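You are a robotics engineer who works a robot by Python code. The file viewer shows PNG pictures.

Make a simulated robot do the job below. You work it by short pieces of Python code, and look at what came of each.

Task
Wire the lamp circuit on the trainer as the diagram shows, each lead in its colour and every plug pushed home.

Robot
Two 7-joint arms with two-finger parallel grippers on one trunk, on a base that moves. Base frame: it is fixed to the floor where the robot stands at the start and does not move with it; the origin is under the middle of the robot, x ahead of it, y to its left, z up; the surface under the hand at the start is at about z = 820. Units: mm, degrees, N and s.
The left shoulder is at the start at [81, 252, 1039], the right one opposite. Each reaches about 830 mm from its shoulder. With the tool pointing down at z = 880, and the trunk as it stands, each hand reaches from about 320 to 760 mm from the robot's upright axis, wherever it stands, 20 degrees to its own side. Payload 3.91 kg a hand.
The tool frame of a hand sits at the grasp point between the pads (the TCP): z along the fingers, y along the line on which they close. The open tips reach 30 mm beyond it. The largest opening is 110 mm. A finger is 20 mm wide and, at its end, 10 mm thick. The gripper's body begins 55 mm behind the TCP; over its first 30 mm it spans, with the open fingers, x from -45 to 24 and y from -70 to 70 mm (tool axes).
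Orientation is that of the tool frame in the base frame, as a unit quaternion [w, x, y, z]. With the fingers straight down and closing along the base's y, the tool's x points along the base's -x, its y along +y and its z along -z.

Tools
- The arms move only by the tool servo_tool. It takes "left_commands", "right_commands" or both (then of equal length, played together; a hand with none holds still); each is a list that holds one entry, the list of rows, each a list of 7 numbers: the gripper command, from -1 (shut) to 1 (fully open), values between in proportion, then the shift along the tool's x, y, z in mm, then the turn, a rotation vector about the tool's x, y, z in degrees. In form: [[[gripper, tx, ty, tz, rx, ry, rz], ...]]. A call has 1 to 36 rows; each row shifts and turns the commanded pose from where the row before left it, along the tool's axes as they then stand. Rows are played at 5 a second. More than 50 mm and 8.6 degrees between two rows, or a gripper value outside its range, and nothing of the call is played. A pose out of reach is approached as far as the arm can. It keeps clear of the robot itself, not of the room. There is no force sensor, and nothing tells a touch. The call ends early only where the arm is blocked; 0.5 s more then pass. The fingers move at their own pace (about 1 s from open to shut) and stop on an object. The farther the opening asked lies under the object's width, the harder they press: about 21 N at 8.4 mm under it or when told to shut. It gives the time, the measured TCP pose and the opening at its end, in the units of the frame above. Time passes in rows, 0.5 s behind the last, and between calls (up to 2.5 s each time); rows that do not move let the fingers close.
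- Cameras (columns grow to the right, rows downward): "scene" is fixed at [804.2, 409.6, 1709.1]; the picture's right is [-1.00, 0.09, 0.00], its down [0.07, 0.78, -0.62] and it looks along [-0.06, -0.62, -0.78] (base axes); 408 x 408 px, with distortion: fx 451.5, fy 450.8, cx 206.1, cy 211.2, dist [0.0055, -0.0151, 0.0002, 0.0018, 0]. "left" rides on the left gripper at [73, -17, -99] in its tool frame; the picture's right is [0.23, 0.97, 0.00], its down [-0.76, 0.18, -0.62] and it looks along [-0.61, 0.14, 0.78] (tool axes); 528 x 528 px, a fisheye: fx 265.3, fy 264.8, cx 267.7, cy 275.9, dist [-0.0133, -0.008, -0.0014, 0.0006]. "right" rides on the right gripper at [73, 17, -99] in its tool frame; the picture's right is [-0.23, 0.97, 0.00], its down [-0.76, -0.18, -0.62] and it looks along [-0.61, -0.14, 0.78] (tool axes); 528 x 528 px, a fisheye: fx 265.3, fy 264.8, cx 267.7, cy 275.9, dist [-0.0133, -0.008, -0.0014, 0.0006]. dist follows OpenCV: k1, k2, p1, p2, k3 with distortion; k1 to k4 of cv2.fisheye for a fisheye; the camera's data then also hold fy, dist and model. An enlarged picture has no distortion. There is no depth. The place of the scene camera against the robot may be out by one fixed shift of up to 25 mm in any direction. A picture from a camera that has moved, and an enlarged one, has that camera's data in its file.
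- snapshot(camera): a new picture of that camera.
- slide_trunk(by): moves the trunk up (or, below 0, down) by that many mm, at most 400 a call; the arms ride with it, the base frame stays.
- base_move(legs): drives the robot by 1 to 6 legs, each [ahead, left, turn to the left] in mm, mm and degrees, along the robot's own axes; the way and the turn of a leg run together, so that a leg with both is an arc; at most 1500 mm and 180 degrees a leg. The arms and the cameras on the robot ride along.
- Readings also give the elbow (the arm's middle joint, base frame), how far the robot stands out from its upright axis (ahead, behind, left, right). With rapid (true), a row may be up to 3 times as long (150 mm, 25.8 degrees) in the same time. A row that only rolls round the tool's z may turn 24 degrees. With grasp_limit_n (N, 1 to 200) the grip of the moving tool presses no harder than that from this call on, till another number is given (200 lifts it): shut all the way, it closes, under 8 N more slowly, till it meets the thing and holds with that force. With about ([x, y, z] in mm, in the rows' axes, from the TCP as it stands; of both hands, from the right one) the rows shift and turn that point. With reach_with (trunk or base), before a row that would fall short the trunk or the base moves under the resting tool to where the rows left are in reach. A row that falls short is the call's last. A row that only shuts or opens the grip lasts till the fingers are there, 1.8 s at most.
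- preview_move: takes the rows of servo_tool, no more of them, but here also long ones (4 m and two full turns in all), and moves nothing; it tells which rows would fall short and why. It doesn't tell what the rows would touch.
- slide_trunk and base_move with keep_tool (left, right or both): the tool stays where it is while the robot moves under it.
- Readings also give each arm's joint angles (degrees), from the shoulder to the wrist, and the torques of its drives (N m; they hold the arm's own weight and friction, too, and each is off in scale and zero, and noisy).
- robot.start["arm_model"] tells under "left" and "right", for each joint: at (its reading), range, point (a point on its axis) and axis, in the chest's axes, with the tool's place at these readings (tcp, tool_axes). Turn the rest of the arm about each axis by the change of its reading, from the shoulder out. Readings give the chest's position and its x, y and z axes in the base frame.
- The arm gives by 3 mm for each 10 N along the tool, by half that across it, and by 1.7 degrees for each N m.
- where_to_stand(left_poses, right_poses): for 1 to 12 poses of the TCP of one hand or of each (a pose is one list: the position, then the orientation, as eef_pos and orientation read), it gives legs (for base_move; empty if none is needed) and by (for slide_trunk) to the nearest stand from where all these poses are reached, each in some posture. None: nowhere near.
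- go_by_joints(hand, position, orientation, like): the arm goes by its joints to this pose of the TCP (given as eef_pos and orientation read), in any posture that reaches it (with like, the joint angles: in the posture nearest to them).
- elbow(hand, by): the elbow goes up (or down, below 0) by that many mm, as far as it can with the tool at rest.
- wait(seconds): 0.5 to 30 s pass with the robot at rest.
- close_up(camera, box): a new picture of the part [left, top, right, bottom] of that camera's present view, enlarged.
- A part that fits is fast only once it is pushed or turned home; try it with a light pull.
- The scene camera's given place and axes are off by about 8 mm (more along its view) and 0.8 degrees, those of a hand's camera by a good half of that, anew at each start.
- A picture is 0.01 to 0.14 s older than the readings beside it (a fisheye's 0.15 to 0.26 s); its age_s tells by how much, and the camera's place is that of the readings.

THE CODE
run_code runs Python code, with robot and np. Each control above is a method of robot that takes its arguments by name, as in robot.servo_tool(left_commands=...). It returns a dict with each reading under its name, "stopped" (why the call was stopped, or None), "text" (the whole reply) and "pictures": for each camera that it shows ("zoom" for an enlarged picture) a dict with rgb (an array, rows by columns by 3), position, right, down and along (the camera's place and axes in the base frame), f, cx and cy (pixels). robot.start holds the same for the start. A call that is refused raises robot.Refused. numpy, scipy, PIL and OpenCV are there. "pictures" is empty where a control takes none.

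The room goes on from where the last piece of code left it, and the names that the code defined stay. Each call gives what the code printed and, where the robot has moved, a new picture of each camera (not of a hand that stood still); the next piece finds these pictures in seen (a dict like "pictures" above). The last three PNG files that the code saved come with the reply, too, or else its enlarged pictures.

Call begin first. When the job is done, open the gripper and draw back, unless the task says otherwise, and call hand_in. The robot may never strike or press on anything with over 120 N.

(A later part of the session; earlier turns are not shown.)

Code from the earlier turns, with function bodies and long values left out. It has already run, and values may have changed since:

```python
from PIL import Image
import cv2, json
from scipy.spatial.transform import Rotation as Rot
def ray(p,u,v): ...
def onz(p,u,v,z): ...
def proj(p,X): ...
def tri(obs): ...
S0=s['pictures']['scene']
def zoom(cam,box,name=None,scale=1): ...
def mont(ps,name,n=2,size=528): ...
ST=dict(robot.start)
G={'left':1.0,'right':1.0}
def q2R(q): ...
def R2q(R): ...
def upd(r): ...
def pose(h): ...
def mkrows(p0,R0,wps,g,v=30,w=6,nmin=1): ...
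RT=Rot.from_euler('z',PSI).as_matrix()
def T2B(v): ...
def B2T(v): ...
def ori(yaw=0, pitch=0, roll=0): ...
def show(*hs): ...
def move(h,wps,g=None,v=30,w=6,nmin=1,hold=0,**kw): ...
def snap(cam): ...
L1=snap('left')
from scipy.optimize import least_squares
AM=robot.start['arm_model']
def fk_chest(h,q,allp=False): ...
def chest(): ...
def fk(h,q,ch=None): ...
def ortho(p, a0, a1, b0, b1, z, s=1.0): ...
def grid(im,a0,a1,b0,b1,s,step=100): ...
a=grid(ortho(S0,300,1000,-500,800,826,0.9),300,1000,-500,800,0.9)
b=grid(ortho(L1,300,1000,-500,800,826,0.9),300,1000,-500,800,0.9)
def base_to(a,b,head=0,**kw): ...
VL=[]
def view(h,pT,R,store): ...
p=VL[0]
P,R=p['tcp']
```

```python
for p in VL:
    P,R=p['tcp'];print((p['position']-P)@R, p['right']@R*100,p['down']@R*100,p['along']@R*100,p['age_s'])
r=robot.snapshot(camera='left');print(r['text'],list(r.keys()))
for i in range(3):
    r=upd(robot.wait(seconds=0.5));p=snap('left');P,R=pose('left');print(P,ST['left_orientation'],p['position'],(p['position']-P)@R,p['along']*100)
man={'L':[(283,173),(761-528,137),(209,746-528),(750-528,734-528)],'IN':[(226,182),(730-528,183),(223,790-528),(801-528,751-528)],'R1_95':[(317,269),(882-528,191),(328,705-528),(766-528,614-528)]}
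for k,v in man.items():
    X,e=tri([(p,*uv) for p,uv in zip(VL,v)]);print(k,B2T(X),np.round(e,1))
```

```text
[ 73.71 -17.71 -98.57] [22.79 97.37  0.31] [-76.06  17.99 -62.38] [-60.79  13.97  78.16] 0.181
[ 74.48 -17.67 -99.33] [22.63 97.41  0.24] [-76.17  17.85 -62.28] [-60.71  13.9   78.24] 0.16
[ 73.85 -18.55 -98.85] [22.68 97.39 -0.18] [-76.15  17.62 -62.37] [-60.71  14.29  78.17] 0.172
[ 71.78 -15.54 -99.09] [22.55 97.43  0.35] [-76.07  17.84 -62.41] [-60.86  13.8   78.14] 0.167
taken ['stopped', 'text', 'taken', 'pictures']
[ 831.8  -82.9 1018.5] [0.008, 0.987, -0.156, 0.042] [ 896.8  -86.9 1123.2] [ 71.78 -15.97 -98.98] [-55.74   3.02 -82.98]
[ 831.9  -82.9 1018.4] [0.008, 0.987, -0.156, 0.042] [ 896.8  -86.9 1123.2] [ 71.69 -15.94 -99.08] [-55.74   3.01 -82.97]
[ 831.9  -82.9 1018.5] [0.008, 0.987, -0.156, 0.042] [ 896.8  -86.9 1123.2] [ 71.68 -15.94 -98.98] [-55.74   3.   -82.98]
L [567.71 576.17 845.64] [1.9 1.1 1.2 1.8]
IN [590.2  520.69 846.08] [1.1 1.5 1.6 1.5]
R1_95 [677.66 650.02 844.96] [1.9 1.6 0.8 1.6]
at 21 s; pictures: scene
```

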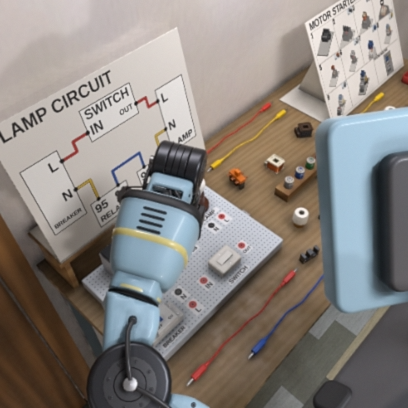

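```python
ZB=846.0
SOCK={'L':(567.7,576),'N':(611,576),'IN':(590,520),'OUT':(590,392),'R1_95':(678,650),'R1_96':(678,617),'R1_98':(678,585),'R2_95':(678,538),'R2_96':(678,505),'R2_98':(678,473),'LN':(678,397),'LL':(678,360)}
def det_sock(p,ab,z,half=15,s=6,ret=False):
    im=ortho(p,ab[0]-half,ab[0]+half,ab[1]-half,ab[1]+half,z,s)
    g=cv2.GaussianBlur(im[...,1].astype(np.float32),(0,0),1.0)
    hi=np.percentile(g,85);lo=np.percentile(g,8)
    m=(g<(hi+lo)/2).astype(np.uint8)
    from scipy import ndimage as ni
    m=ni.binary_fill_holes(m).astype(np.uint8)
    m=cv2.morphologyEx(m,cv2.MORPH_OPEN,cv2.getStructuringElement(cv2.MORPH_ELLIPSE,(8*s+1,8*s+1)))
    n,lab,st,ce=cv2.connectedComponentsWithStats(m)
    best=None
    for i in range(1,n):
        d=2*np.sqrt(st[i,4]/np.pi)/s;w,hh=st[i,2]/s,st[i,3]/s
        if 13<d<20 and abs(w-d)<1.6 and abs(hh-d)<1.6 and np.hypot(*(ce[i]/s-half))<7: best=(ce[i],d)
    if best is None: return (None,im) if ret else None
    a=ab[0]+half-best[0][1]/s;b=ab[1]+half-best[0][0]/s
    o=(proj(p,T2B([a,b,z])),(a,b),best[1])
    return (o,im) if ret else o
tiles=[]
for p in VL:
    row=[]
    for k,ab in SOCK.items():
        o,im=det_sock(p,ab,ZB,ret=True)
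        if o: print(k,np.round(o[1],1),round(o[2],1),end=' | ')
        row.append(cv2.resize(im,(90,90)))
    print();tiles.append(np.hstack(row))
Image.fromarray(np.vstack(tiles)).save('a.png')
```

```text
L [568.2 574.5] 16.0 | N [610.1 574.6] 15.9 | IN [590.6 518.8] 16.0 | OUT [591.2 395.1] 16.1 | R1_95 [677.4 648.3] 15.9 | R1_96 [677.5 616.7] 16.0 | R1_98 [677.9 584.8] 16.1 | R2_95 [678.1 538.9] 16.1 | R2_96 [678.3 507.2] 15.9 | R2_98 [678.4 475.2] 15.9 | LL [679.3 364.2] 15.9 | 
L [568.6 575.9] 16.2 | N [610.5 576. ] 16.1 | IN [590.8 519.6] 16.2 | R1_95 [678.4 650.2] 16.1 | R1_96 [678.5 618.2] 16.1 | R1_98 [678.6 586.2] 16.0 | R2_95 [678.9 539.9] 16.0 | R2_96 [678.9 507.9] 16.0 | R2_98 [678.9 475.7] 16.0 | LN [679.1 400.2] 16.1 | LL [679.4 363.8] 16.2 | 
L [568.2 577.6] 15.9 | N [609.9 577.6] 16.0 | IN [590.1 522. ] 15.8 | R1_95 [677.6 651.3] 16.1 | R1_96 [677.5 619.6] 16.1 | R1_98 [677.5 587.8] 16.0 | R2_95 [677.5 542.2] 16.0 | R2_96 [677.6 510.4] 15.8 | R2_98 [677.5 478.5] 15.9 | 
L [566.9 577.4] 16.0 | N [608.6 577.6] 16.0 | IN [589.  521.7] 16.0 | OUT [589.4 398.6] 15.8 | R1_95 [676.  651.1] 16.0 | R1_96 [676.2 619.5] 16.1 | R1_98 [676.3 587.8] 16.1 | R2_95 [676.5 542.1] 16.0 | R2_96 [676.6 510.3] 15.9 | R2_98 [676.7 478.5] 16.0 |
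at 21 s; pictures: a.png
```

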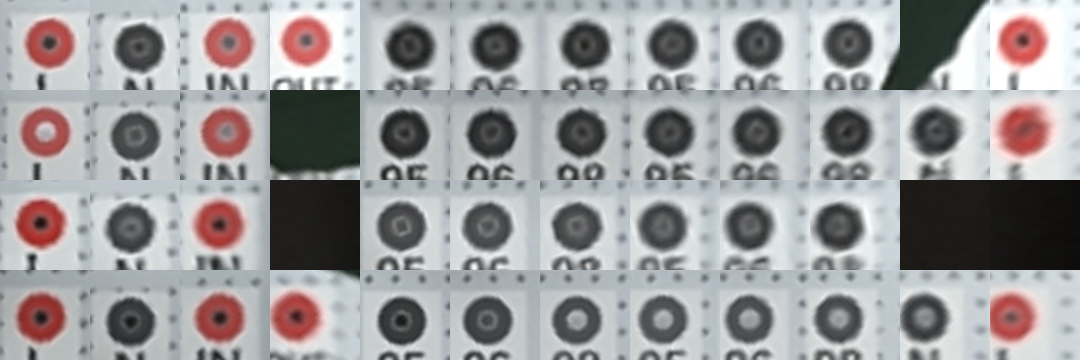

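```python
view('left',[600,560,1000],ori(-90,25),VL)
view('left',[570,600,960],ori(-45,40),VL)
view('left',[560,540,950],ori(0,35),VL)
view('left',[580,540,980],ori(0,-15),VL)
move('left',(T2B([470,760,1050]),ori(-20,25)));show('left')
VR=[]
view('right',[560,460,1020],ori(0,10),VR)
view('right',[580,460,960],ori(20,35),VR)
view('right',[600,430,1020],ori(60,10),VR)
view('right',[600,470,1010],ori(90,30),VR)
mont(VL[4:]+VR,'a.png',n=4,size=396)
```

```text
left pT [601.72 559.48 999.6 ] z [ 0.   -0.42 -0.91] x [-0.    0.91 -0.42] w 109.9 q [132  31 -80  88 109 -83 -29] elb [ 426.  879. 1090.]
t 24.1 baseT [ 43.84 487.61] -0.4 trunk [-298.0, 216.0] out [625.0, 315.0, 469.0, 617.0] chestT [ 107.2   487.75 1053.4 ]
left pT [568.98 599.04 958.5 ] z [ 0.46 -0.46 -0.76] x [-0.54  0.54 -0.65] w 109.9 q [128  50 -83 122  77 -62  33] elb [ 371.  970. 1062.]
t 26.2 baseT [ 43.91 487.55] -0.4 trunk [-304.0, 210.0] out [587.0, 315.0, 553.0, 617.0] chestT [ 108.91  487.55 1052.8 ]
left pT [560.64 538.06 952.1 ] z [ 0.57  0.   -0.82] x [-0.82  0.01 -0.57] w 109.9 q [133  24 -88 117  66 -93  92] elb [ 441.  844. 1095.]
t 28.4 baseT [ 43.84 487.61] -0.4 trunk [-304.0, 210.0] out [541.0, 315.0, 420.0, 616.0] chestT [ 108.76  487.83 1053.3 ]
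left pT [579.04 542.36 979.9 ] z [-0.26 -0.   -0.97] x [-0.97  0.    0.25] w 109.9 q [ 134   14  -86   73  112 -106   63] elb [ 450.  788. 1112.]
t 30.8 baseT [ 43.84 487.61] -0.4 trunk [-304.0, 210.0] out [639.0, 314.0, 375.0, 618.0] chestT [ 107.77  487.78 1057.4 ]
left pT [ 469.78  759.96 1049.5 ] z [ 0.4  -0.15 -0.91] x [-0.85  0.31 -0.42] w 109.9 q [146  69 -76 130 102 -93  44] elb [ 267. 1038. 1099.]
t 33.0 baseT [ 43.84 487.61] -0.4 trunk [-301.0, 214.0] out [463.0, 316.0, 622.0, 617.0] chestT [ 108.27  487.59 1050.9 ]
MOVE ERR right 112.7 2.9
time: 35.9
left_eef_pos: [879.4, 159.5, 1049.2]
left_orientation: [0.178, 0.545, 0.81, -0.122]
left_gripper_width: 109.9
left_joint angles: [145.3, 69.3, -75.7, 130.0, 101.4, -92.8, 44.3]
left_joint torques: [9.2, -2.19, 5.27, -5.42, 0.0, 0.44, -0.24]
left_elbow: [946.7, 499.2, 1102.3]
right_eef_pos
right pT [ 502.22  363.79 1030.  ] z [ 0.12  0.   -0.99] x [-0.99  0.01 -0.12] w 109.8 q [ -26  147   86  110  -69   92 -104] elb [ 377.   73. 1185.]
t 35.9 baseT [ 43.77 487.54] -0.4 trunk [-301.0, 214.0] out [495.0, 315.0, 622.0, 473.0] chestT [ 109.08  488.34 1051.5 ]
MOVE ERR right 138.4 33.3
time: 36.5
left_eef_pos: [879.5, 159.4, 1049.4]
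left_orientation: [0.178, 0.545, 0.81, -0.122]
left_gripper_width: 109.9
left_joint angles: [145.5, 69.2, -75.6, 129.9, 101.6, -93.0, 44.3]
left_joint torques: [8.77, -3.0, 5.22, -5.44, -0.1, 0.5, -0.23]
left_elbow: [949.3, 500.1, 1098.3]
right_eef_pos
right pT [ 505.2   366.35 1029.2 ] z [ 0.14  0.01 -0.99] x [-0.99  0.   -0.14] w 109.8 q [ -27  147   87  110  -70   91 -104] elb [ 376.   76. 1186.]
t 36.5 baseT [ 43.91 487.55] -0.4 trunk [-301.0, 214.0] out [497.0, 316.0, 622.0, 472.0] chestT [ 108.65  488.46 1049.7 ]
MOVE ERR right 114.0 58.9
time: 37.0
left_eef_pos: [879.5, 159.3, 1049.3]
left_orientation: [0.178, 0.545, 0.81, -0.122]
left_gripper_width: 109.9
left_joint angles: [145.5, 69.2, -75.6, 129.9, 101.6, -93.0, 44.3]
left_joint torques: [8.73, -3.0, 5.25, -5.63, -0.06, 0.42, -0.24]
left_elbow: [949.3, 500.1, 1098.3]
right_eef_p
right pT [ 505.45  367.07 1029.6 ] z [ 0.14  0.01 -0.99] x [-0.99 -0.02 -0.14] w 109.8 q [ -27  147   87  110  -70   91 -106] elb [ 375.   78. 1183.]
t 37.0 baseT [ 43.91 487.55] -0.4 trunk [-301.0, 214.0] out [499.0, 316.0, 622.0, 472.0] chestT [ 108.65  488.46 1049.7 ]
MOVE ERR right 124.0 79.8
time: 37.8
left_eef_pos: [879.6, 159.3, 1049.0]
left_orientation: [0.179, 0.545, 0.81, -0.121]
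left_gripper_width: 109.9
left_joint angles: [144.9, 69.4, -76.0, 130.3, 101.1, -92.4, 44.3]
left_joint torques: [9.13, -2.23, 5.44, -5.5, 0.02, 0.41, -0.25]
left_elbow: [952.0, 500.7, 1099.7]
right_eef_po
right pT [ 517.45  378.61 1024.1 ] z [ 0.17  0.08 -0.98] x [-0.96 -0.19 -0.19] w 109.8 q [ -35  147   94  109  -76   92 -115] elb [ 392.   73. 1156.]
t 37.8 baseT [ 43.91 487.55] -0.4 trunk [-301.0, 214.0] out [511.0, 315.0, 622.0, 473.0] chestT [ 107.78  487.5  1053.7 ]
at 38 s; pictures: scene, right, left, a.png
```

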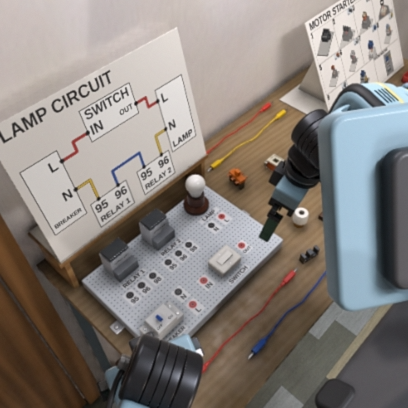

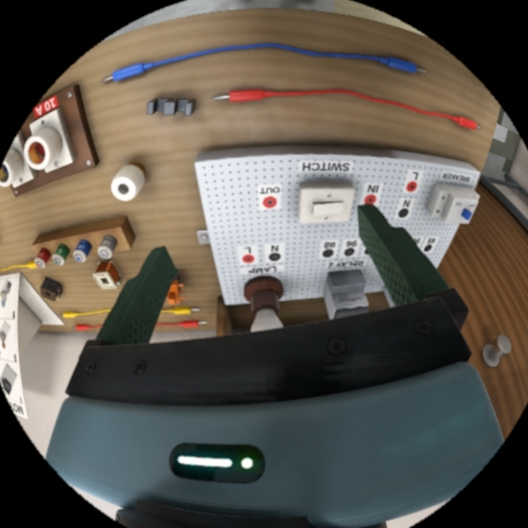

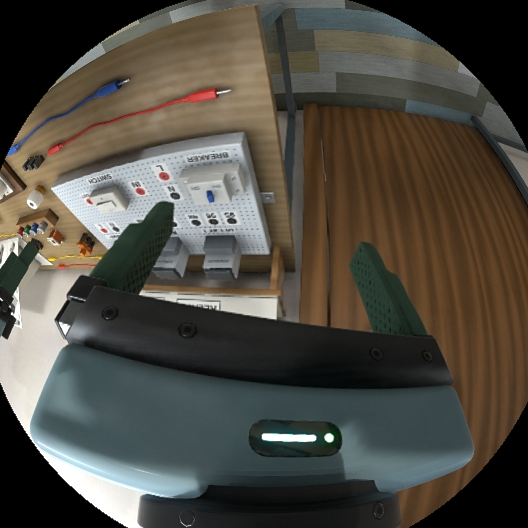

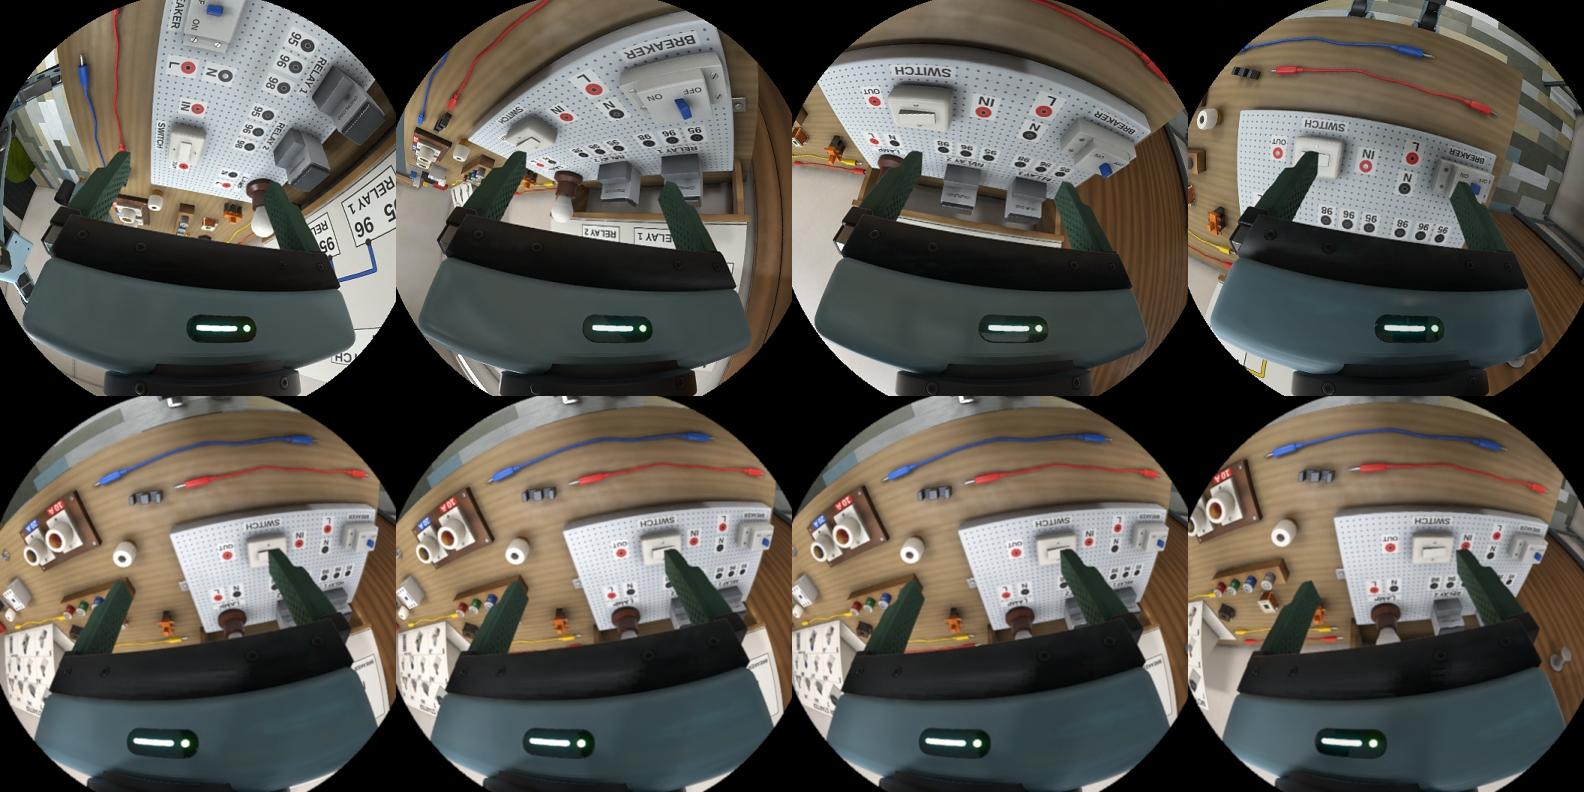

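```python
import itertools
ql=np.array([135,30,-80,92,98,-96,19.])
Pl,Rl=fk_chest('left',ql);M=np.diag([1,-1,1.])
for sg in itertools.product([1,-1],repeat=4):
    q=ql.copy();q[[2,4,5,6]]*=sg
    P,R=fk_chest('right',q)
    if np.linalg.norm(P-M@Pl)<5: print(sg,P-M@Pl,np.degrees(Rot.from_matrix((M@Rl@M).T@R).as_rotvec()))
def ik(h,P,R,q0,ch=None,wq=0.02,margin=3):
    c,C=ch or chest();Pc=C.T@(np.array(P)-c);Rc=C.T@R
    lo,hi=np.array(AM[h]['range']).T;lo=lo+margin;hi=hi-margin;mid=(lo+hi)/2
    def f(q):
        p,r=fk_chest(h,q);return np.r_[p-Pc,3*np.degrees(Rot.from_matrix(Rc.T@r).as_rotvec()),wq*(q-q0)]
    s=least_squares(f,np.clip(q0,lo+.1,hi-.1),bounds=(lo,hi));e=f(s.x)
    return s.x,np.linalg.norm(e[:3]),np.linalg.norm(e[3:6])/3
for q0 in ([135,40,-80,100,98,-96,50],[135,40,-80,100,-82,96,-130]):
    print(ik('right',T2B([470,230,1060]),ori(20,25),np.array(q0,float)))
```

```text
(1, 1, 1, 1) [-0.13 -0.04 -0.22] [-0.    0.01  0.  ]
(1, 1, 1, -1) [-0.12 -0.07 -0.22] [ -0.01   0.01 -38.  ]
(array([141.12,  63.89, -70.41, 128.19, 100.64, -95.04,  46.27]), np.float64(0.0036979660723534423), np.float64(0.0013473723230926875))
(array([ 141.1 ,   63.91,  -70.42,  128.21,  -79.37,   95.03, -133.72]), np.float64(0.003701078994242785), np.float64(0.001348852114108197))
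at 38 s; pictures: none, as the robot has not moved
```

```python
class Bad(Exception): pass
def move(h,wps,g=None,v=30,w=6,nmin=1,hold=0,tol=8,**kw):
    if isinstance(wps,tuple): wps=[wps]
    if g is not None: G[h]=g
    p,R=pose(h)
    rows=mkrows(p,R,wps,G[h],v,w,nmin)+[[G[h],0,0,0,0,0,0]]*hold
    for i in range(0,len(rows),36):
        r=upd(robot.servo_tool(**{h+'_commands':[rows[i:i+36]]},**kw))
        if r.get('stopped'): break
    p,R=pose(h)
    e=np.linalg.norm(p-wps[-1][0]);a=np.degrees(Rot.from_matrix(R.T@wps[-1][1]).magnitude())
    if e>tol or a>3 or r.get('stopped'):
        print(r['text']); show(h); raise Bad('move %s off by %.1f mm %.1f deg'%(h,e,a))
    return r
move('right',(T2B([450,200,1100]),ori(10,15)));show('right')
try:
    r=upd(robot.go_by_joints(hand='right',position=[float(x) for x in T2B([470,200,1100])],orientation=R2q(ori(20,25)),like=[141,64,-70,128,100,-95,46]))
    print(r['text'][:200])
except robot.Refused as e: print('refused',e)
show()
```

```text
right pT [ 448.59  200.81 1102.2 ] z [ 0.26  0.04 -0.97] x [-0.95 -0.16 -0.26] w 109.8 q [ -20  117   96  120  -67  104 -129] elb [ 261.  -47. 1149.]
t 39.7 baseT [ 43.91 487.55] -0.4 trunk [-301.0, 214.0] out [463.0, 315.0, 622.0, 602.0] chestT [ 108.38  488.31 1051.7 ]
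time: 46.3
left_eef_pos: [879.6, 159.6, 1049.5]
left_orientation: [0.178, 0.546, 0.81, -0.122]
left_gripper_width: 109.9
left_joint angles: [143.5, 69.0, -73.4, 129.9, 101.3, -93.7, 44.4]
left_joint t
left pT [ 469.96  760.46 1049.5 ] z [ 0.39 -0.15 -0.91] x [-0.85  0.31 -0.42] w 109.9 q [144  69 -73 130 101 -94  44] elb [ 270. 1037. 1096.]
right pT [ 469.68  201.07 1100.3 ] z [ 0.4   0.14 -0.9 ] x [-0.85 -0.31 -0.43] w 109.8 q [ 141   65  -63  122  104 -102   41] elb [ 272.  -55. 1104.]
t 46.3 baseT [ 43.84 487.61] -0.4 trunk [-301.0, 214.0] out [472.0, 315.0, 622.0, 615.0] chestT [ 109.08  487.   1050.1 ]
at 46 s; pictures: scene, right
```

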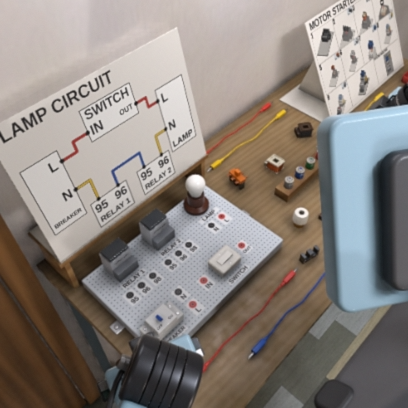

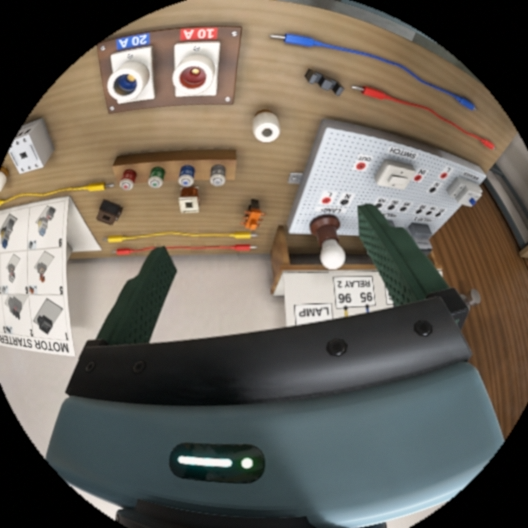

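```python
VR=[VR[0],VR[3]]
view('right',[560,440,1020],ori(0,5),VR)
view('right',[570,460,960],ori(20,35),VR)
view('right',[590,430,1010],ori(60,10),VR)
view('right',[600,470,1000],ori(90,30),VR)
view('right',[620,460,1030],ori(150,-5),VR)
view('right',[600,480,990],ori(45,-10),VR)
mont(VR,'a.png',n=4,size=396)
```

```text
right pT [ 558.82  440.4  1017.3 ] z [ 0.08  0.   -1.  ] x [-1.    0.01 -0.08] w 109.8 q [ 137   17  -80   90   99 -103   74] elb [ 436.  163. 1124.]
t 48.6 baseT [ 43.84 487.47] -0.4 trunk [-301.0, 214.0] out [554.0, 315.0, 622.0, 390.0] chestT [ 108.55  487.75 1052.6 ]
right pT [571.82 459.77 961.3 ] z [ 0.53  0.2  -0.82] x [-0.77 -0.28 -0.57] w 109.8 q [132  25 -85 114  68 -81  69] elb [ 431.  117. 1089.]
t 50.4 baseT [ 43.91 487.55] -0.4 trunk [-301.0, 214.0] out [573.0, 315.0, 622.0, 427.0] chestT [ 108.14  487.44 1049.9 ]
right pT [ 588.46  428.78 1010.9 ] z [ 0.09  0.15 -0.98] x [-0.49 -0.85 -0.18] w 109.8 q [135  22 -79  88  99 -95   8] elb [ 433.  136. 1113.]
t 52.5 baseT [ 43.91 487.55] -0.4 trunk [-301.0, 214.0] out [611.0, 315.0, 623.0, 417.0] chestT [ 107.44  487.26 1053.1 ]
right pT [ 600.99  469.3  1000.4 ] z [-0.    0.5  -0.87] x [-0.   -0.87 -0.5 ] w 109.8 q [125  22 -71  84 104 -83 -26] elb [ 437.  132. 1061.]
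t 54.2 baseT [ 43.91 487.55] -0.4 trunk [-301.0, 214.0] out [627.0, 315.0, 623.0, 426.0] chestT [ 107.37  487.33 1053.2 ]
right pT [ 619.54  459.86 1030.2 ] z [ 0.07 -0.05 -1.  ] x [ 0.86 -0.5   0.09] w 109.8 q [ 141    7  -84   67   98 -104  -89] elb [ 444.  220. 1141.]
t 57.2 baseT [ 43.91 487.55] -0.4 trunk [-301.0, 214.0] out [647.0, 316.0, 622.0, 331.0] chestT [ 108.42  487.46 1047.9 ]
right pT [601.03 482.05 989.1 ] z [-0.12 -0.13 -0.98] x [-0.69 -0.7   0.18] w 109.8 q [ 143    0  -96   59  111 -105   14] elb [ 441.  262. 1141.]
t 61.3 baseT [ 43.84 487.61] -0.4 trunk [-301.0, 214.0] out [633.0, 316.0, 622.0, 307.0] chestT [ 108.44  487.03 1046.7 ]
at 61 s; pictures: scene, right, a.png
```

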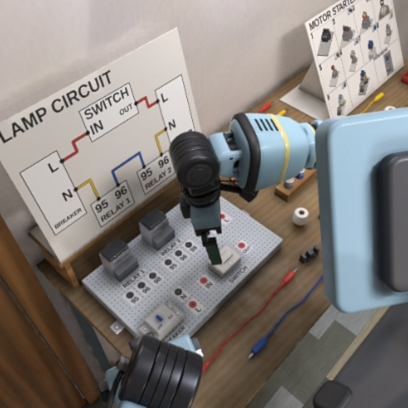

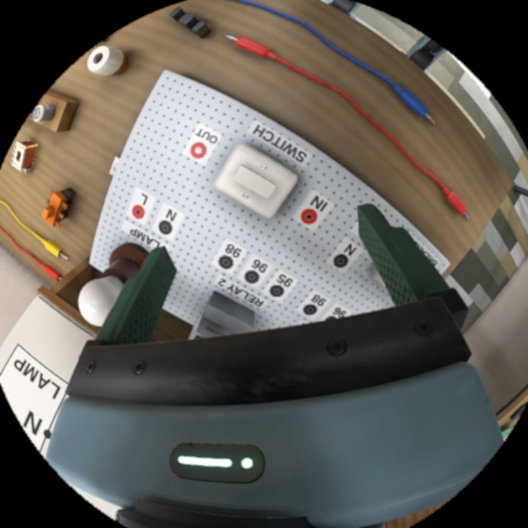

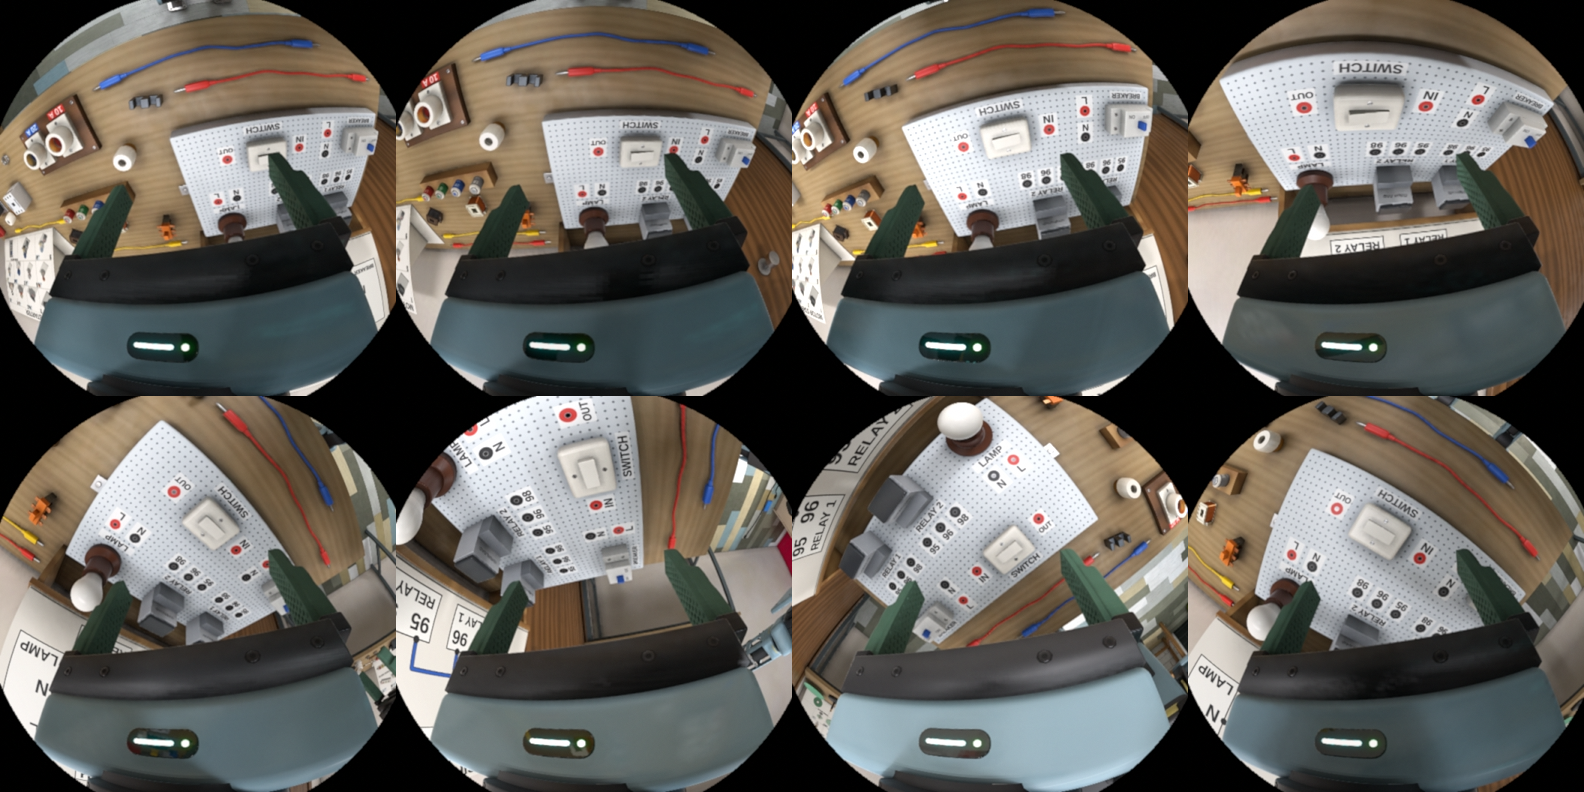

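```python
SOCK={'L':(568,576.5),'N':(610,576.5),'IN':(590,520.5),'OUT':(590,397),'R1_95':(677.5,650),'R1_96':(677.5,618),'R1_98':(677.5,586),'R2_95':(678,540),'R2_96':(678,508),'R2_98':(678,476),'LN':(678,401),'LL':(678,365)}
CAL={'left':np.zeros(6),'right':np.zeros(6),'scene':np.zeros(6)}
def camR(p):
    C=np.array([p['right'],p['down'],p['along']]).T;U,_,Vt=np.linalg.svd(C);return U@Vt
def cor(p,h=None,d=None):
    if d is None: d=CAL[h or p['hand']]
    C=camR(p);q=dict(p);q['position']=np.array(p['position'])+C@d[:3];C2=C@Rot.from_rotvec(np.radians(d[3:])).as_matrix()
    q['right'],q['down'],q['along']=C2.T;return q
keys=list(SOCK)
def collect(V):
    O=[]
    for i,p in enumerate(V):
        pc=cor(p)
        for j,k in enumerate(keys):
            o=det_sock(pc,SOCK[k],ZB)
            if o: O.append((i,j,o[0]))
    return O
V=VL+VR
for it in range(2):
    O=collect(V)
    def res(x):
        P=[cor(p,d=x[:6] if p['hand']=='left' else x[6:12]) for p in V]
        X=x[13:].reshape(-1,2)
        return np.concatenate([proj(P[i],T2B([*X[j],x[12]]))-uv for i,j,uv in O])
    x0=np.r_[CAL['left'],CAL['right'],ZB,np.array([SOCK[k] for k in keys]).ravel()]
    sol=least_squares(res,x0,loss='soft_l1',f_scale=0.5);x=sol.x
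    CAL['left']=x[:6];CAL['right']=x[6:12];ZB=x[12];SOCK={k:tuple(v) for k,v in zip(keys,x[13:].reshape(-1,2))}
    e=res(x).reshape(-1,2);print(len(O),np.sqrt((e**2).mean()),CAL,ZB)
for i in range(len(V)):
    ee=np.array([e[n] for n,o in enumerate(O) if o[0]==i]);print(i,len(ee),ee.mean(0),ee.std(0))
print({k:np.round(v,1) for k,v in SOCK.items()})
```

```text
142 0.5966367014069576 {'left': array([-0.86,  3.72, -6.43, -0.01,  0.43,  0.  ]), 'right': array([ 4.94,  1.94, -2.31,  0.2 , -0.09, -0.35]), 'scene': array([0., 0., 0., 0., 0., 0.])} 850.6945265440472
169 0.5989270179264593 {'left': array([-1.11,  5.11, -6.05,  0.13,  0.49, -0.03]), 'right': array([ 4.05,  3.04, -1.25,  0.34,  0.16, -0.26]), 'scene': array([0., 0., 0., 0., 0., 0.])} 852.1516268840797
0 11 [ 0.99 -0.06] [0.27 0.24]
1 11 [-0.48 -0.48] [0.19 0.09]
2 9 [-1.23 -0.08] [0.16 0.25]
3 12 [ 0.06 -1.  ] [0.1  0.26]
4 12 [0.01 0.19] [0.07 0.23]
5 11 [-0.5   1.12] [0.37 0.16]
6 12 [ 0.09 -0.07] [0.08 0.27]
7 10 [0.87 0.5 ] [0.2  0.15]
8 9 [0.06 0.31] [0.24 0.15]
9 8 [-0.59 -0.71] [0.24 0.2 ]
10 10 [0.62 0.07] [0.23 0.15]
11 11 [-0.65 -0.12] [0.28 0.18]
12 11 [-0.61  0.37] [0.04 0.2 ]
13 11 [-0.2  -0.39] [0.12 0.13]
14 12 [0.85 0.02] [0.12 0.11]
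15 9 [0.86 0.2 ] [0.13 0.12]
{'L': array([567.7, 577. ]), 'N': array([609.7, 577.2]), 'IN': array([590.1, 520.9]), 'OUT': array([590.9, 396.8]), 'R1_95': array([677.4, 651.9]), 'R1_96': array([677.6, 619.8]), 'R1_98': array([677.8, 587.8]), 'R2_95': array([678.1, 541.7]), 'R2_96': array([678.3, 509.7]), 'R2_98': array([678.5, 477.6]), 'LN': array([679. , 402.5]), 'LL': array([679.4, 366.3])}
at 61 s; pictures: none, as the robot has not moved
```

```python
def projN(p,X):
    X=X-p['position'];d=np.stack([X@p['right'],X@p['down'],X@p['along']],-1)
    fx=p['f'];fy=p.get('fy',fx)
    if p.get('model')=='fisheye':
        r=np.hypot(d[...,0],d[...,1])+1e-9;t=np.arctan2(r,d[...,2]);k=p['dist']
        td=t*(1+k[0]*t**2+k[1]*t**4+k[2]*t**6+k[3]*t**8);return np.stack([p['cx']+fx*td*d[...,0]/r,p['cy']+fy*td*d[...,1]/r],-1)
    return np.stack([p['cx']+fx*d[...,0]/d[...,2],p['cy']+fy*d[...,1]/d[...,2]],-1)
def pert(p,d):
    q=dict(p);q['position']=p['position']+d[:3];Rr=Rot.from_rotvec(np.radians(d[3:])).as_matrix()
    for k in('right','down','along'): q[k]=Rr@p[k]
    return q
O=collect(V);nv=len(V)
OJ=[np.array([o[1] for o in O if o[0]==i]) for i in range(nv)];OU=[np.array([o[2] for o in O if o[0]==i]) for i in range(nv)]
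def res(x,sp=0.6,sr=0.12):
    X=np.c_[x[13:37].reshape(-1,2),np.full(12,x[12])]@RT.T;D=x[37:].reshape(-1,6);out=[]
    for i,p in enumerate(V):
        q=pert(cor(p,d=x[:6] if p['hand']=='left' else x[6:12]),D[i]);out.append((projN(q,X[OJ[i]])-OU[i]).ravel()/0.1)
    return np.concatenate(out+[(D/[sp,sp,sp,sr,sr,sr]).ravel(),x[:12]/np.tile([4,4,4,.5,.5,.5],2)])
x0=np.r_[CAL['left'],CAL['right'],ZB,np.array([SOCK[k] for k in keys]).ravel(),np.zeros(nv*6)]
sol=least_squares(res,x0);x=sol.x;cov=np.linalg.inv(sol.jac.T@sol.jac);sd=np.sqrt(np.diag(cov))
print('rms px',np.sqrt((res(x)[:2*len(O)]**2).mean())*.1)
print(x[:6],sd[:6]);print(x[6:12],sd[6:12]);print(x[12],sd[12]);print(x[13:37].reshape(-1,2))
D=x[37:].reshape(-1,6)
MOUNT={'left':np.array([73,-17,-99.]),'right':np.array([73,17,-99.])}
for i,p in enumerate(V):
    P,R=p['tcp'];print(i,D[i],' tcp-based minus cam:',P+R@MOUNT[p['hand']]-p['position'])
```

```text
rms px 0.040700390658672626
[ 0.3   3.58 -5.92 -0.01  0.12  0.24] [0.39 0.5  0.67 0.05 0.09 0.07]
[ 4.86  1.25 -0.87  0.27 -0.12  0.04] [0.41 0.51 0.69 0.05 0.09 0.08]
850.4047245086822 0.6995668804556547
[[567.92 577.38]
 [610.09 577.35]
 [590.02 521.03]
 [590.01 396.6 ]
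 [678.51 651.7 ]
 [678.52 619.61]
 [678.5  587.44]
 [678.48 541.14]
 [678.47 509.07]
 [678.41 476.84]
 [678.33 401.52]
 [678.35 365.39]]
0 [ 0.8   0.69  0.23  0.09 -0.07 -0.08]  tcp-based minus cam: [ 1.   -0.05  0.43]
1 [-0.42 -0.78 -1.07  0.06  0.01  0.01]  tcp-based minus cam: [ 0.59 -1.55 -0.06]
2 [-0.18  0.62  0.29  0.02  0.11  0.07]  tcp-based minus cam: [ 0.4  -1.72  0.15]
3 [ 0.3  -0.52  0.73  0.05 -0.18 -0.1 ]  tcp-based minus cam: [1.61 1.01 0.01]
4 [-0.01  0.92 -0.11 -0.1   0.01  0.  ]  tcp-based minus cam: [ 1.44 -0.32 -0.72]
5 [-0.96 -0.75  0.51  0.02  0.06  0.16]  tcp-based minus cam: [-0.86 -0.92  0.64]
6 [-0.39  0.44 -0.5  -0.09 -0.   -0.06]  tcp-based minus cam: [-0.05  0.7   1.04]
7 [ 1.22  0.27  0.04 -0.   -0.07 -0.03]  tcp-based minus cam: [2.88 0.62 0.2 ]
8 [ 0.12 -0.09 -0.69  0.04 -0.05 -0.  ]  tcp-based minus cam: [ 0.81 -1.94 -0.71]
9 [ 0.02  0.61 -0.91  0.02  0.14 -0.16]  tcp-based minus cam: [ 0.86  1.29 -1.07]
10 [ 0.34  0.12 -0.07 -0.06  0.01  0.14]  tcp-based minus cam: [ 0.96 -0.25  1.25]
11 [-0.35 -0.83  0.04 -0.01  0.18 -0.05]  tcp-based minus cam: [ 0.24 -1.24  0.33]
12 [-0.3  -0.44  0.61  0.04 -0.06 -0.15]  tcp-based minus cam: [ 0.59 -0.28  1.07]
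13 [ 0.39 -0.63  0.29 -0.1   0.08  0.03]  tcp-based minus cam: [ 0.28 -0.79  1.74]
14 [-0.96  0.04  0.29  0.15  0.11  0.04]  tcp-based minus cam: [-1.98 -1.52  0.7 ]
15 [ 0.38  0.32  0.32  0.11 -0.12  0.05]  tcp-based minus cam: [1.54 0.18 0.95]
at 61 s; pictures: none, as the robot has not moved
```

```python
CAL['left']=x[:6].copy();CAL['right']=x[6:12].copy();ZB=float(x[12]);SOCK={k:tuple(v) for k,v in zip(keys,x[13:37].reshape(-1,2))}
def csnap(h):
    p=dict(snap(h));p['hand']=h
    return cor(p)
def czoom(h,box):
    p=dict(robot.close_up(camera=h,box=[float(x) for x in box])['pictures']['zoom']);p['hand']=h
    return cor(p)
def plane_view(p,O,ex,ey,x0,x1,y0,y1,s):
    # picture of the plane O + x ex + y ey ; x to the right, y down
    xs=np.arange(x0,x1,1/s);ys=np.arange(y0,y1,1/s);XX,YY=np.meshgrid(xs,ys)
    uv=projN(p,O+XX[...,None]*ex+YY[...,None]*ey).astype(np.float32)
    return cv2.remap(p['rgb'],uv[...,0],uv[...,1],cv2.INTER_CUBIC)
def pgrid(im,x0,x1,y0,y1,s,step):
    im=im.copy();ov=im.copy()
    for y in np.arange(np.ceil(y0/step)*step,y1,step):
        v=int(round((y-y0)*s));cv2.line(ov,(0,v),(im.shape[1],v),(0,255,255),1)
    for x in np.arange(np.ceil(x0/step)*step,x1,step):
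        u=int(round((x-x0)*s));cv2.line(ov,(u,0),(u,im.shape[0]),(0,255,255),1)
    im=cv2.addWeighted(im,.65,ov,.35,0)
    for y in np.arange(np.ceil(y0/step)*step,y1,step): cv2.putText(im,'%d'%y,(2,int((y-y0)*s)-2),0,0.4,(255,0,255),1)
    for x in np.arange(np.ceil(x0/step)*step,x1,step): cv2.putText(im,'%d'%x,(int((x-x0)*s)+2,12),0,0.4,(255,0,255),1)
    return im
move('right',(T2B([520,400,1000]),ori(0,20)),g=-0.75,hold=3)
move('left',(T2B([520,620,1070]),ori(-80,45)),hold=2);show()
p=csnap('left');P,R=pose('right')
uv=proj(p,P);print(uv)
z=czoom('left',[uv[0]-45,uv[1]-45,uv[0]+45,uv[1]+45])
uv=proj(p,P-R[:,2]*70);z2=czoom('left',[uv[0]-100,uv[1]-100,uv[0]+100,uv[1]+100])
a=pgrid(plane_view(z,P+R[:,1]*7,R[:,0],R[:,2],-40,40,-50,40,8),-40,40,-50,40,8,10)
b=pgrid(plane_view(z2,P,R[:,0],R[:,2],-100,140,-200,40,3),-100,140,-200,40,3,20)
Image.fromarray(np.hstack([a,b])).save('a.png')
```

```text
left pT [ 518.76  618.43 1070.9 ] z [ 0.13 -0.69 -0.71] x [-0.12  0.7  -0.71] w 109.9 q [134  54 -70 113 119 -70 -16] elb [ 349.  989. 1078.]
right pT [ 517.21  400.76 1000.5 ] z [ 0.34  0.01 -0.94] x [-0.94  0.   -0.34] w 13.6 q [153  29 -94 115  97 -86  84] elb [ 391.   95. 1172.]
t 66.6 baseT [ 43.84 487.61] -0.4 trunk [-296.0, 218.0] out [543.0, 317.0, 578.0, 451.0] chestT [ 110.41  487.28 1038.9 ]
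[220.13 229.45]
at 67 s; pictures: scene, right, left, a.png
```

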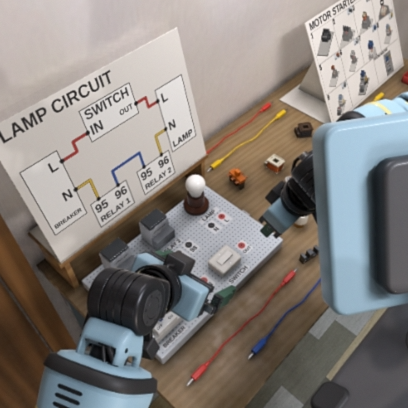

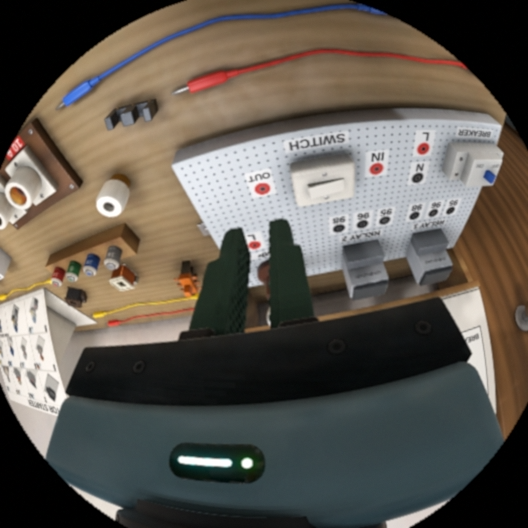

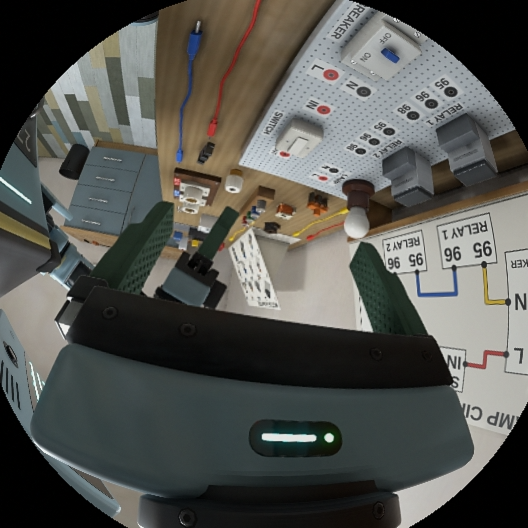

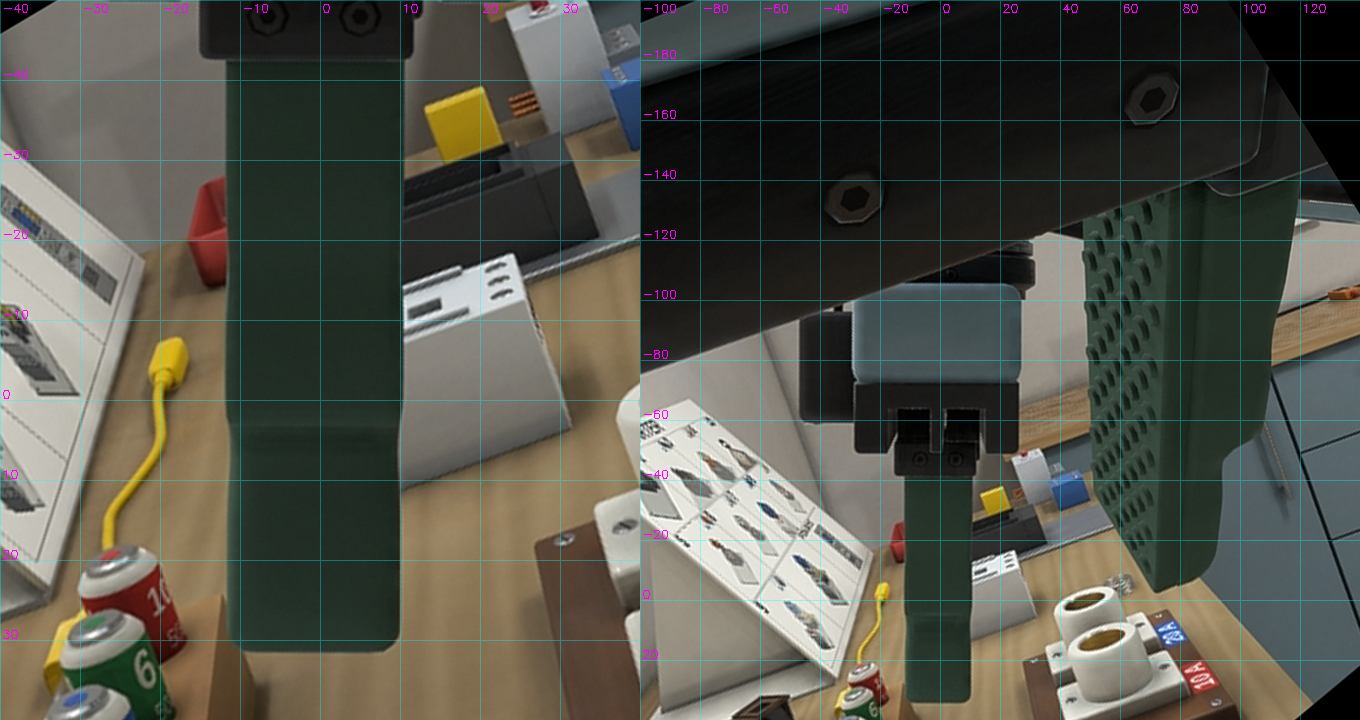

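```python
move('left',(T2B([500,760,1070]),ori(-40,35)))
def zoom_at(h,X,half=44):
    p=csnap(h);uv=proj(p,X);uv=np.clip(uv,half,527-half)
    return czoom(h,[uv[0]-half,uv[1]-half,uv[0]+half,uv[1]+half])
ex,ey=T2B([0,-1,0]),T2B([-1,0,0])
def topview(p,a,b,z,ha=30,hb=45,s=8,step=10):
    im=plane_view(p,np.array([0,0,z*1.]),ex,ey,-b-hb,-b+hb,-a-ha,-a+ha,s)
    return pgrid(im,-b-hb,-b+hb,-a-ha,-a+ha,s,step) if step else im
move('right',(T2B([420,520,920]),ori(90,0)),g=-0.3,hold=2);show('right')
za=zoom_at('right',T2B([410,555,826]),50)
move('right',(T2B([440,555,920]),ori(10,10)),hold=2);show('right')
zb=zoom_at('right',T2B([410,555,826]),60)
Image.fromarray(np.vstack([np.hstack([topview(za,410,555,826),topview(zb,410,555,826)]),np.hstack([cv2.resize(za['rgb'],(720,720)),cv2.resize(zb['rgb'],(720,720))])])).save('a.png')
```

```text
right pT [422.66 517.38 918.  ] z [ 0.   -0.01 -1.  ] x [-0.   -1.    0.01] w 38.2 q [139   9 -91 110 105 -87  10] elb [ 445.  213. 1120.]
t 72.2 baseT [ 43.91 487.55] -0.4 trunk [-296.0, 218.0] out [516.0, 316.0, 632.0, 329.0] chestT [ 109.29  488.42 1043.4 ]
right pT [439.84 556.94 919.2 ] z [ 0.17  0.03 -0.98] x [-0.97 -0.17 -0.17] w 38.2 q [146   2 -97 107 100 -78  93] elb [ 433.  250. 1159.]
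t 75.5 baseT [ 43.91 487.55] -0.4 trunk [-296.0, 218.0] out [515.0, 316.0, 632.0, 313.0] chestT [ 109.37  488.22 1047.2 ]
at 76 s; pictures: scene, right, left, a.png
```

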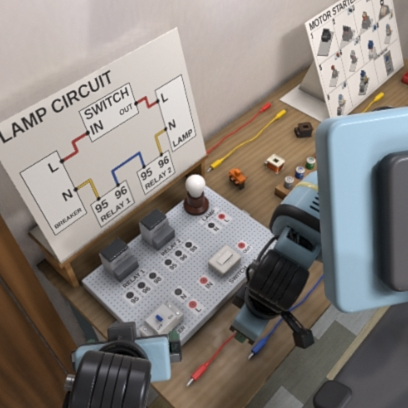

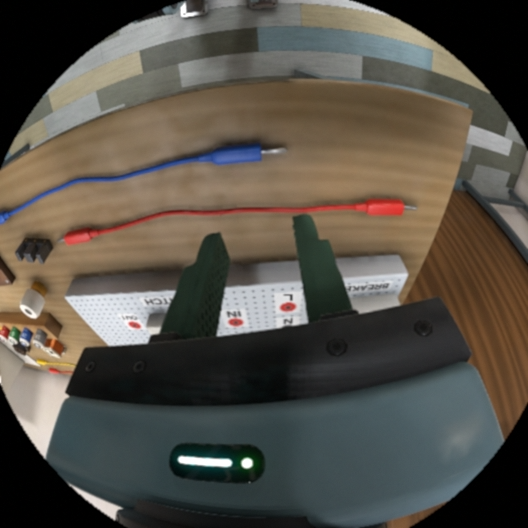

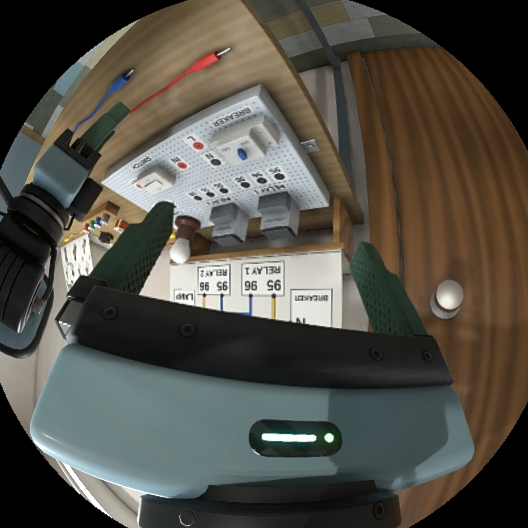

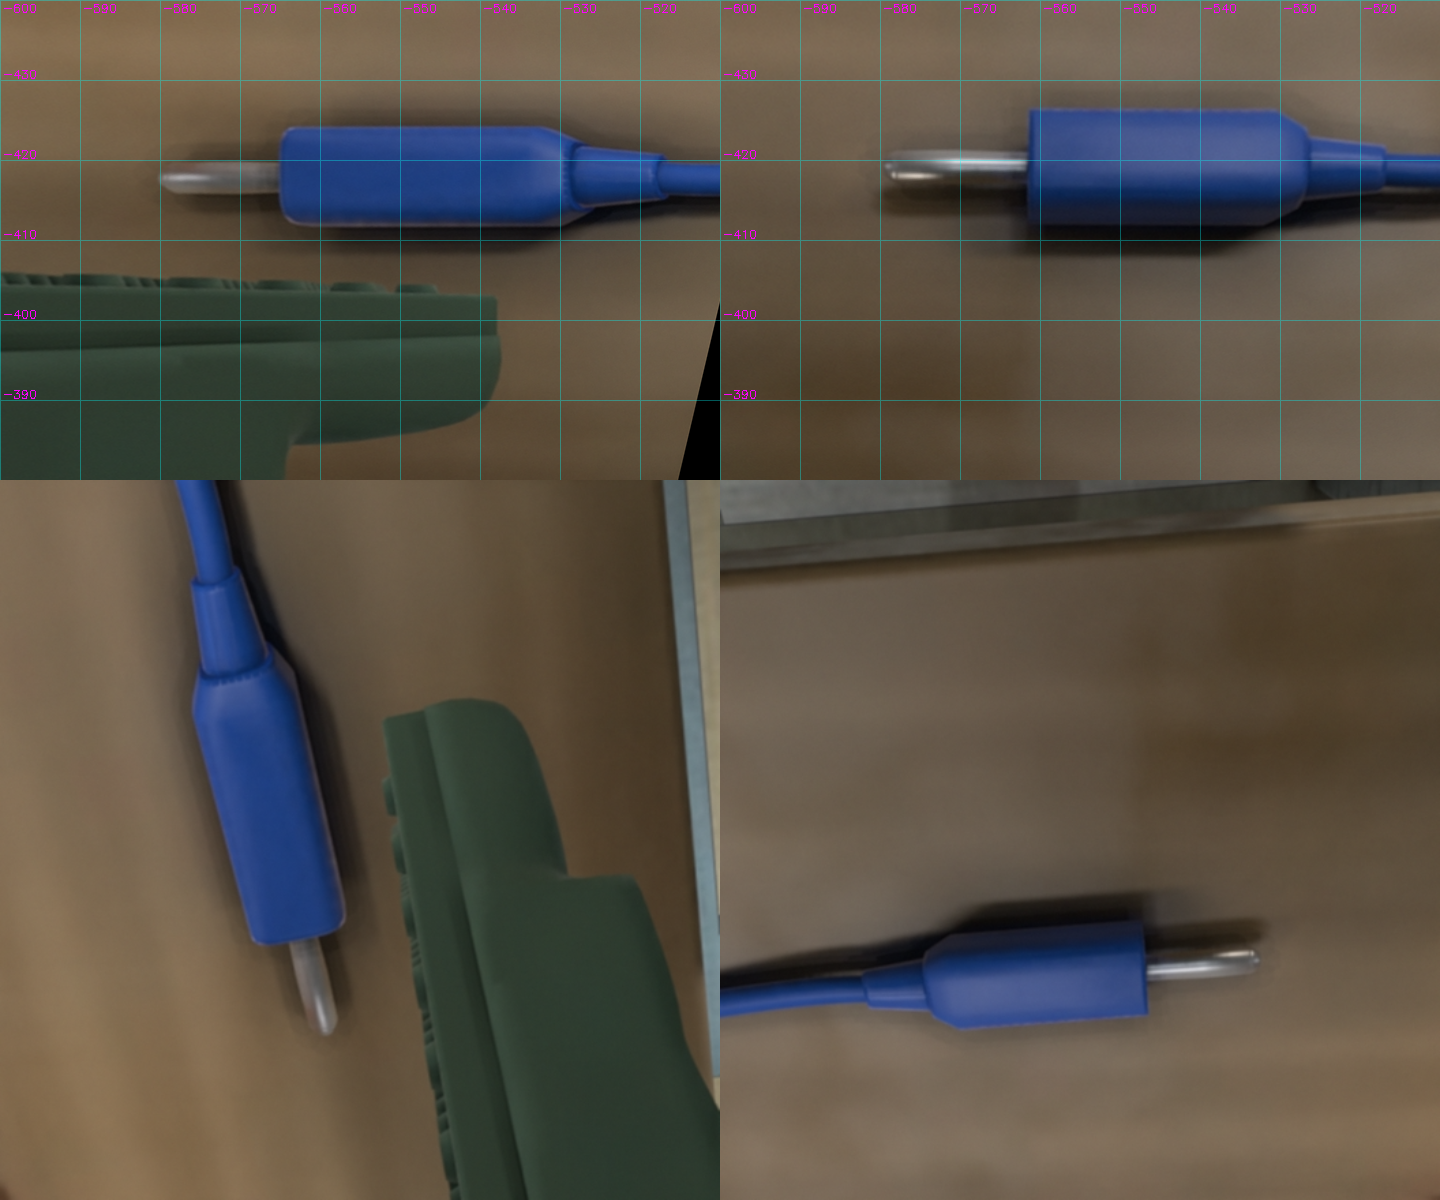

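```python
TH=52
GP=np.array([-4.0,0,25.0])     # rough place of the plug's axis in the tool frame
qr=np.array(ST['right_joint angles']);ql=np.array(ST['left_joint angles'])
def tcp_for(XT,R,gp=GP): return T2B(XT)-R@gp
Rg=ori(90,TH,180)
for q0 in ([120,30,-70,110,100,-60,150],[120,30,-70,110,-80,60,-30]):
    print('grasp R',ik('right',tcp_for([419,542,826],Rg),Rg,np.array(q0,float)))
Rg2=ori(-90,TH,180)
print('grasp L',ik('left',tcp_for([419,270,826],Rg2),Rg2,np.array([120,30,-70,110,100,-60,150.])))
for h,k,yaw in (('right','R2_95',35),('left','R1_96',-35),('right','LN',20),('left','R2_96',-35),('right','LL',30),('left','OUT',-40),('left','L',-30),('right','IN',30)):
    R=ori(yaw,90-TH);print(h,k,ik(h,tcp_for([*SOCK[k],ZB+20],R),R,np.array([120,30,-70,100,80,-80,50.])))
```

```text
grasp R (array([ 73.7 ,  23.78, -52.26, 127.91,  66.79, -72.19, 169.  ]), np.float64(0.016919754957752577), np.float64(0.013270030800451735))
grasp R (array([  96.61,   33.57,  -76.49,  127.92, -108.14,   49.79,   -1.4 ]), np.float64(0.006574578144913595), np.float64(0.005181720196006683))
grasp L (array([ 71.02,  -5.99, -55.35, 107.87,  46.96, -78.51, 169.  ]), np.float64(0.012118358693381888), np.float64(0.010799453726247327))
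right R2_95 (array([117.28,  14.03, -81.23,  88.8 ,  59.19, -67.4 ,  41.6 ]), np.float64(0.0029394984799132056), np.float64(0.0007510945109112935))
left R1_96 (array([112.5 ,  43.66, -74.97, 104.38,  67.16, -64.59,  27.42]), np.float64(0.0022297032430877617), np.float64(0.0017431898612071557))
right LN (array([115.15,  32.04, -78.78, 103.3 ,  55.17, -73.39,  51.66]), np.float64(0.001807292955525044), np.float64(0.001774453391400377))
left R2_96 (array([115.3 ,  27.52, -78.74,  98.37,  60.87, -67.47,  38.35]), np.float64(0.0016482740045061102), np.float64(0.0011003954798154308))
right LL (array([113.52,  39.58, -76.34, 103.78,  63.11, -66.65,  34.84]), np.float64(0.0017551368948870475), np.float64(0.0014312356640096043))
left OUT (array([116.38,  14.2 , -81.84, 104.59,  55.06, -73.64,  52.53]), np.float64(0.0022240369884209184), np.float64(0.0017890380417855264))
left L (array([111.66,  43.32, -76.29, 128.07,  55.54, -77.02,  55.07]), np.float64(0.00393214289730966), np.float64(0.0025992137588719253))
right IN (array([115.81,  19.46, -81.31, 111.12,  52.22, -78.98,  60.81]), np.float64(0.0028214029456462113), np.float64(0.002395801410525598))
at 76 s; pictures: none, as the robot has not moved
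```

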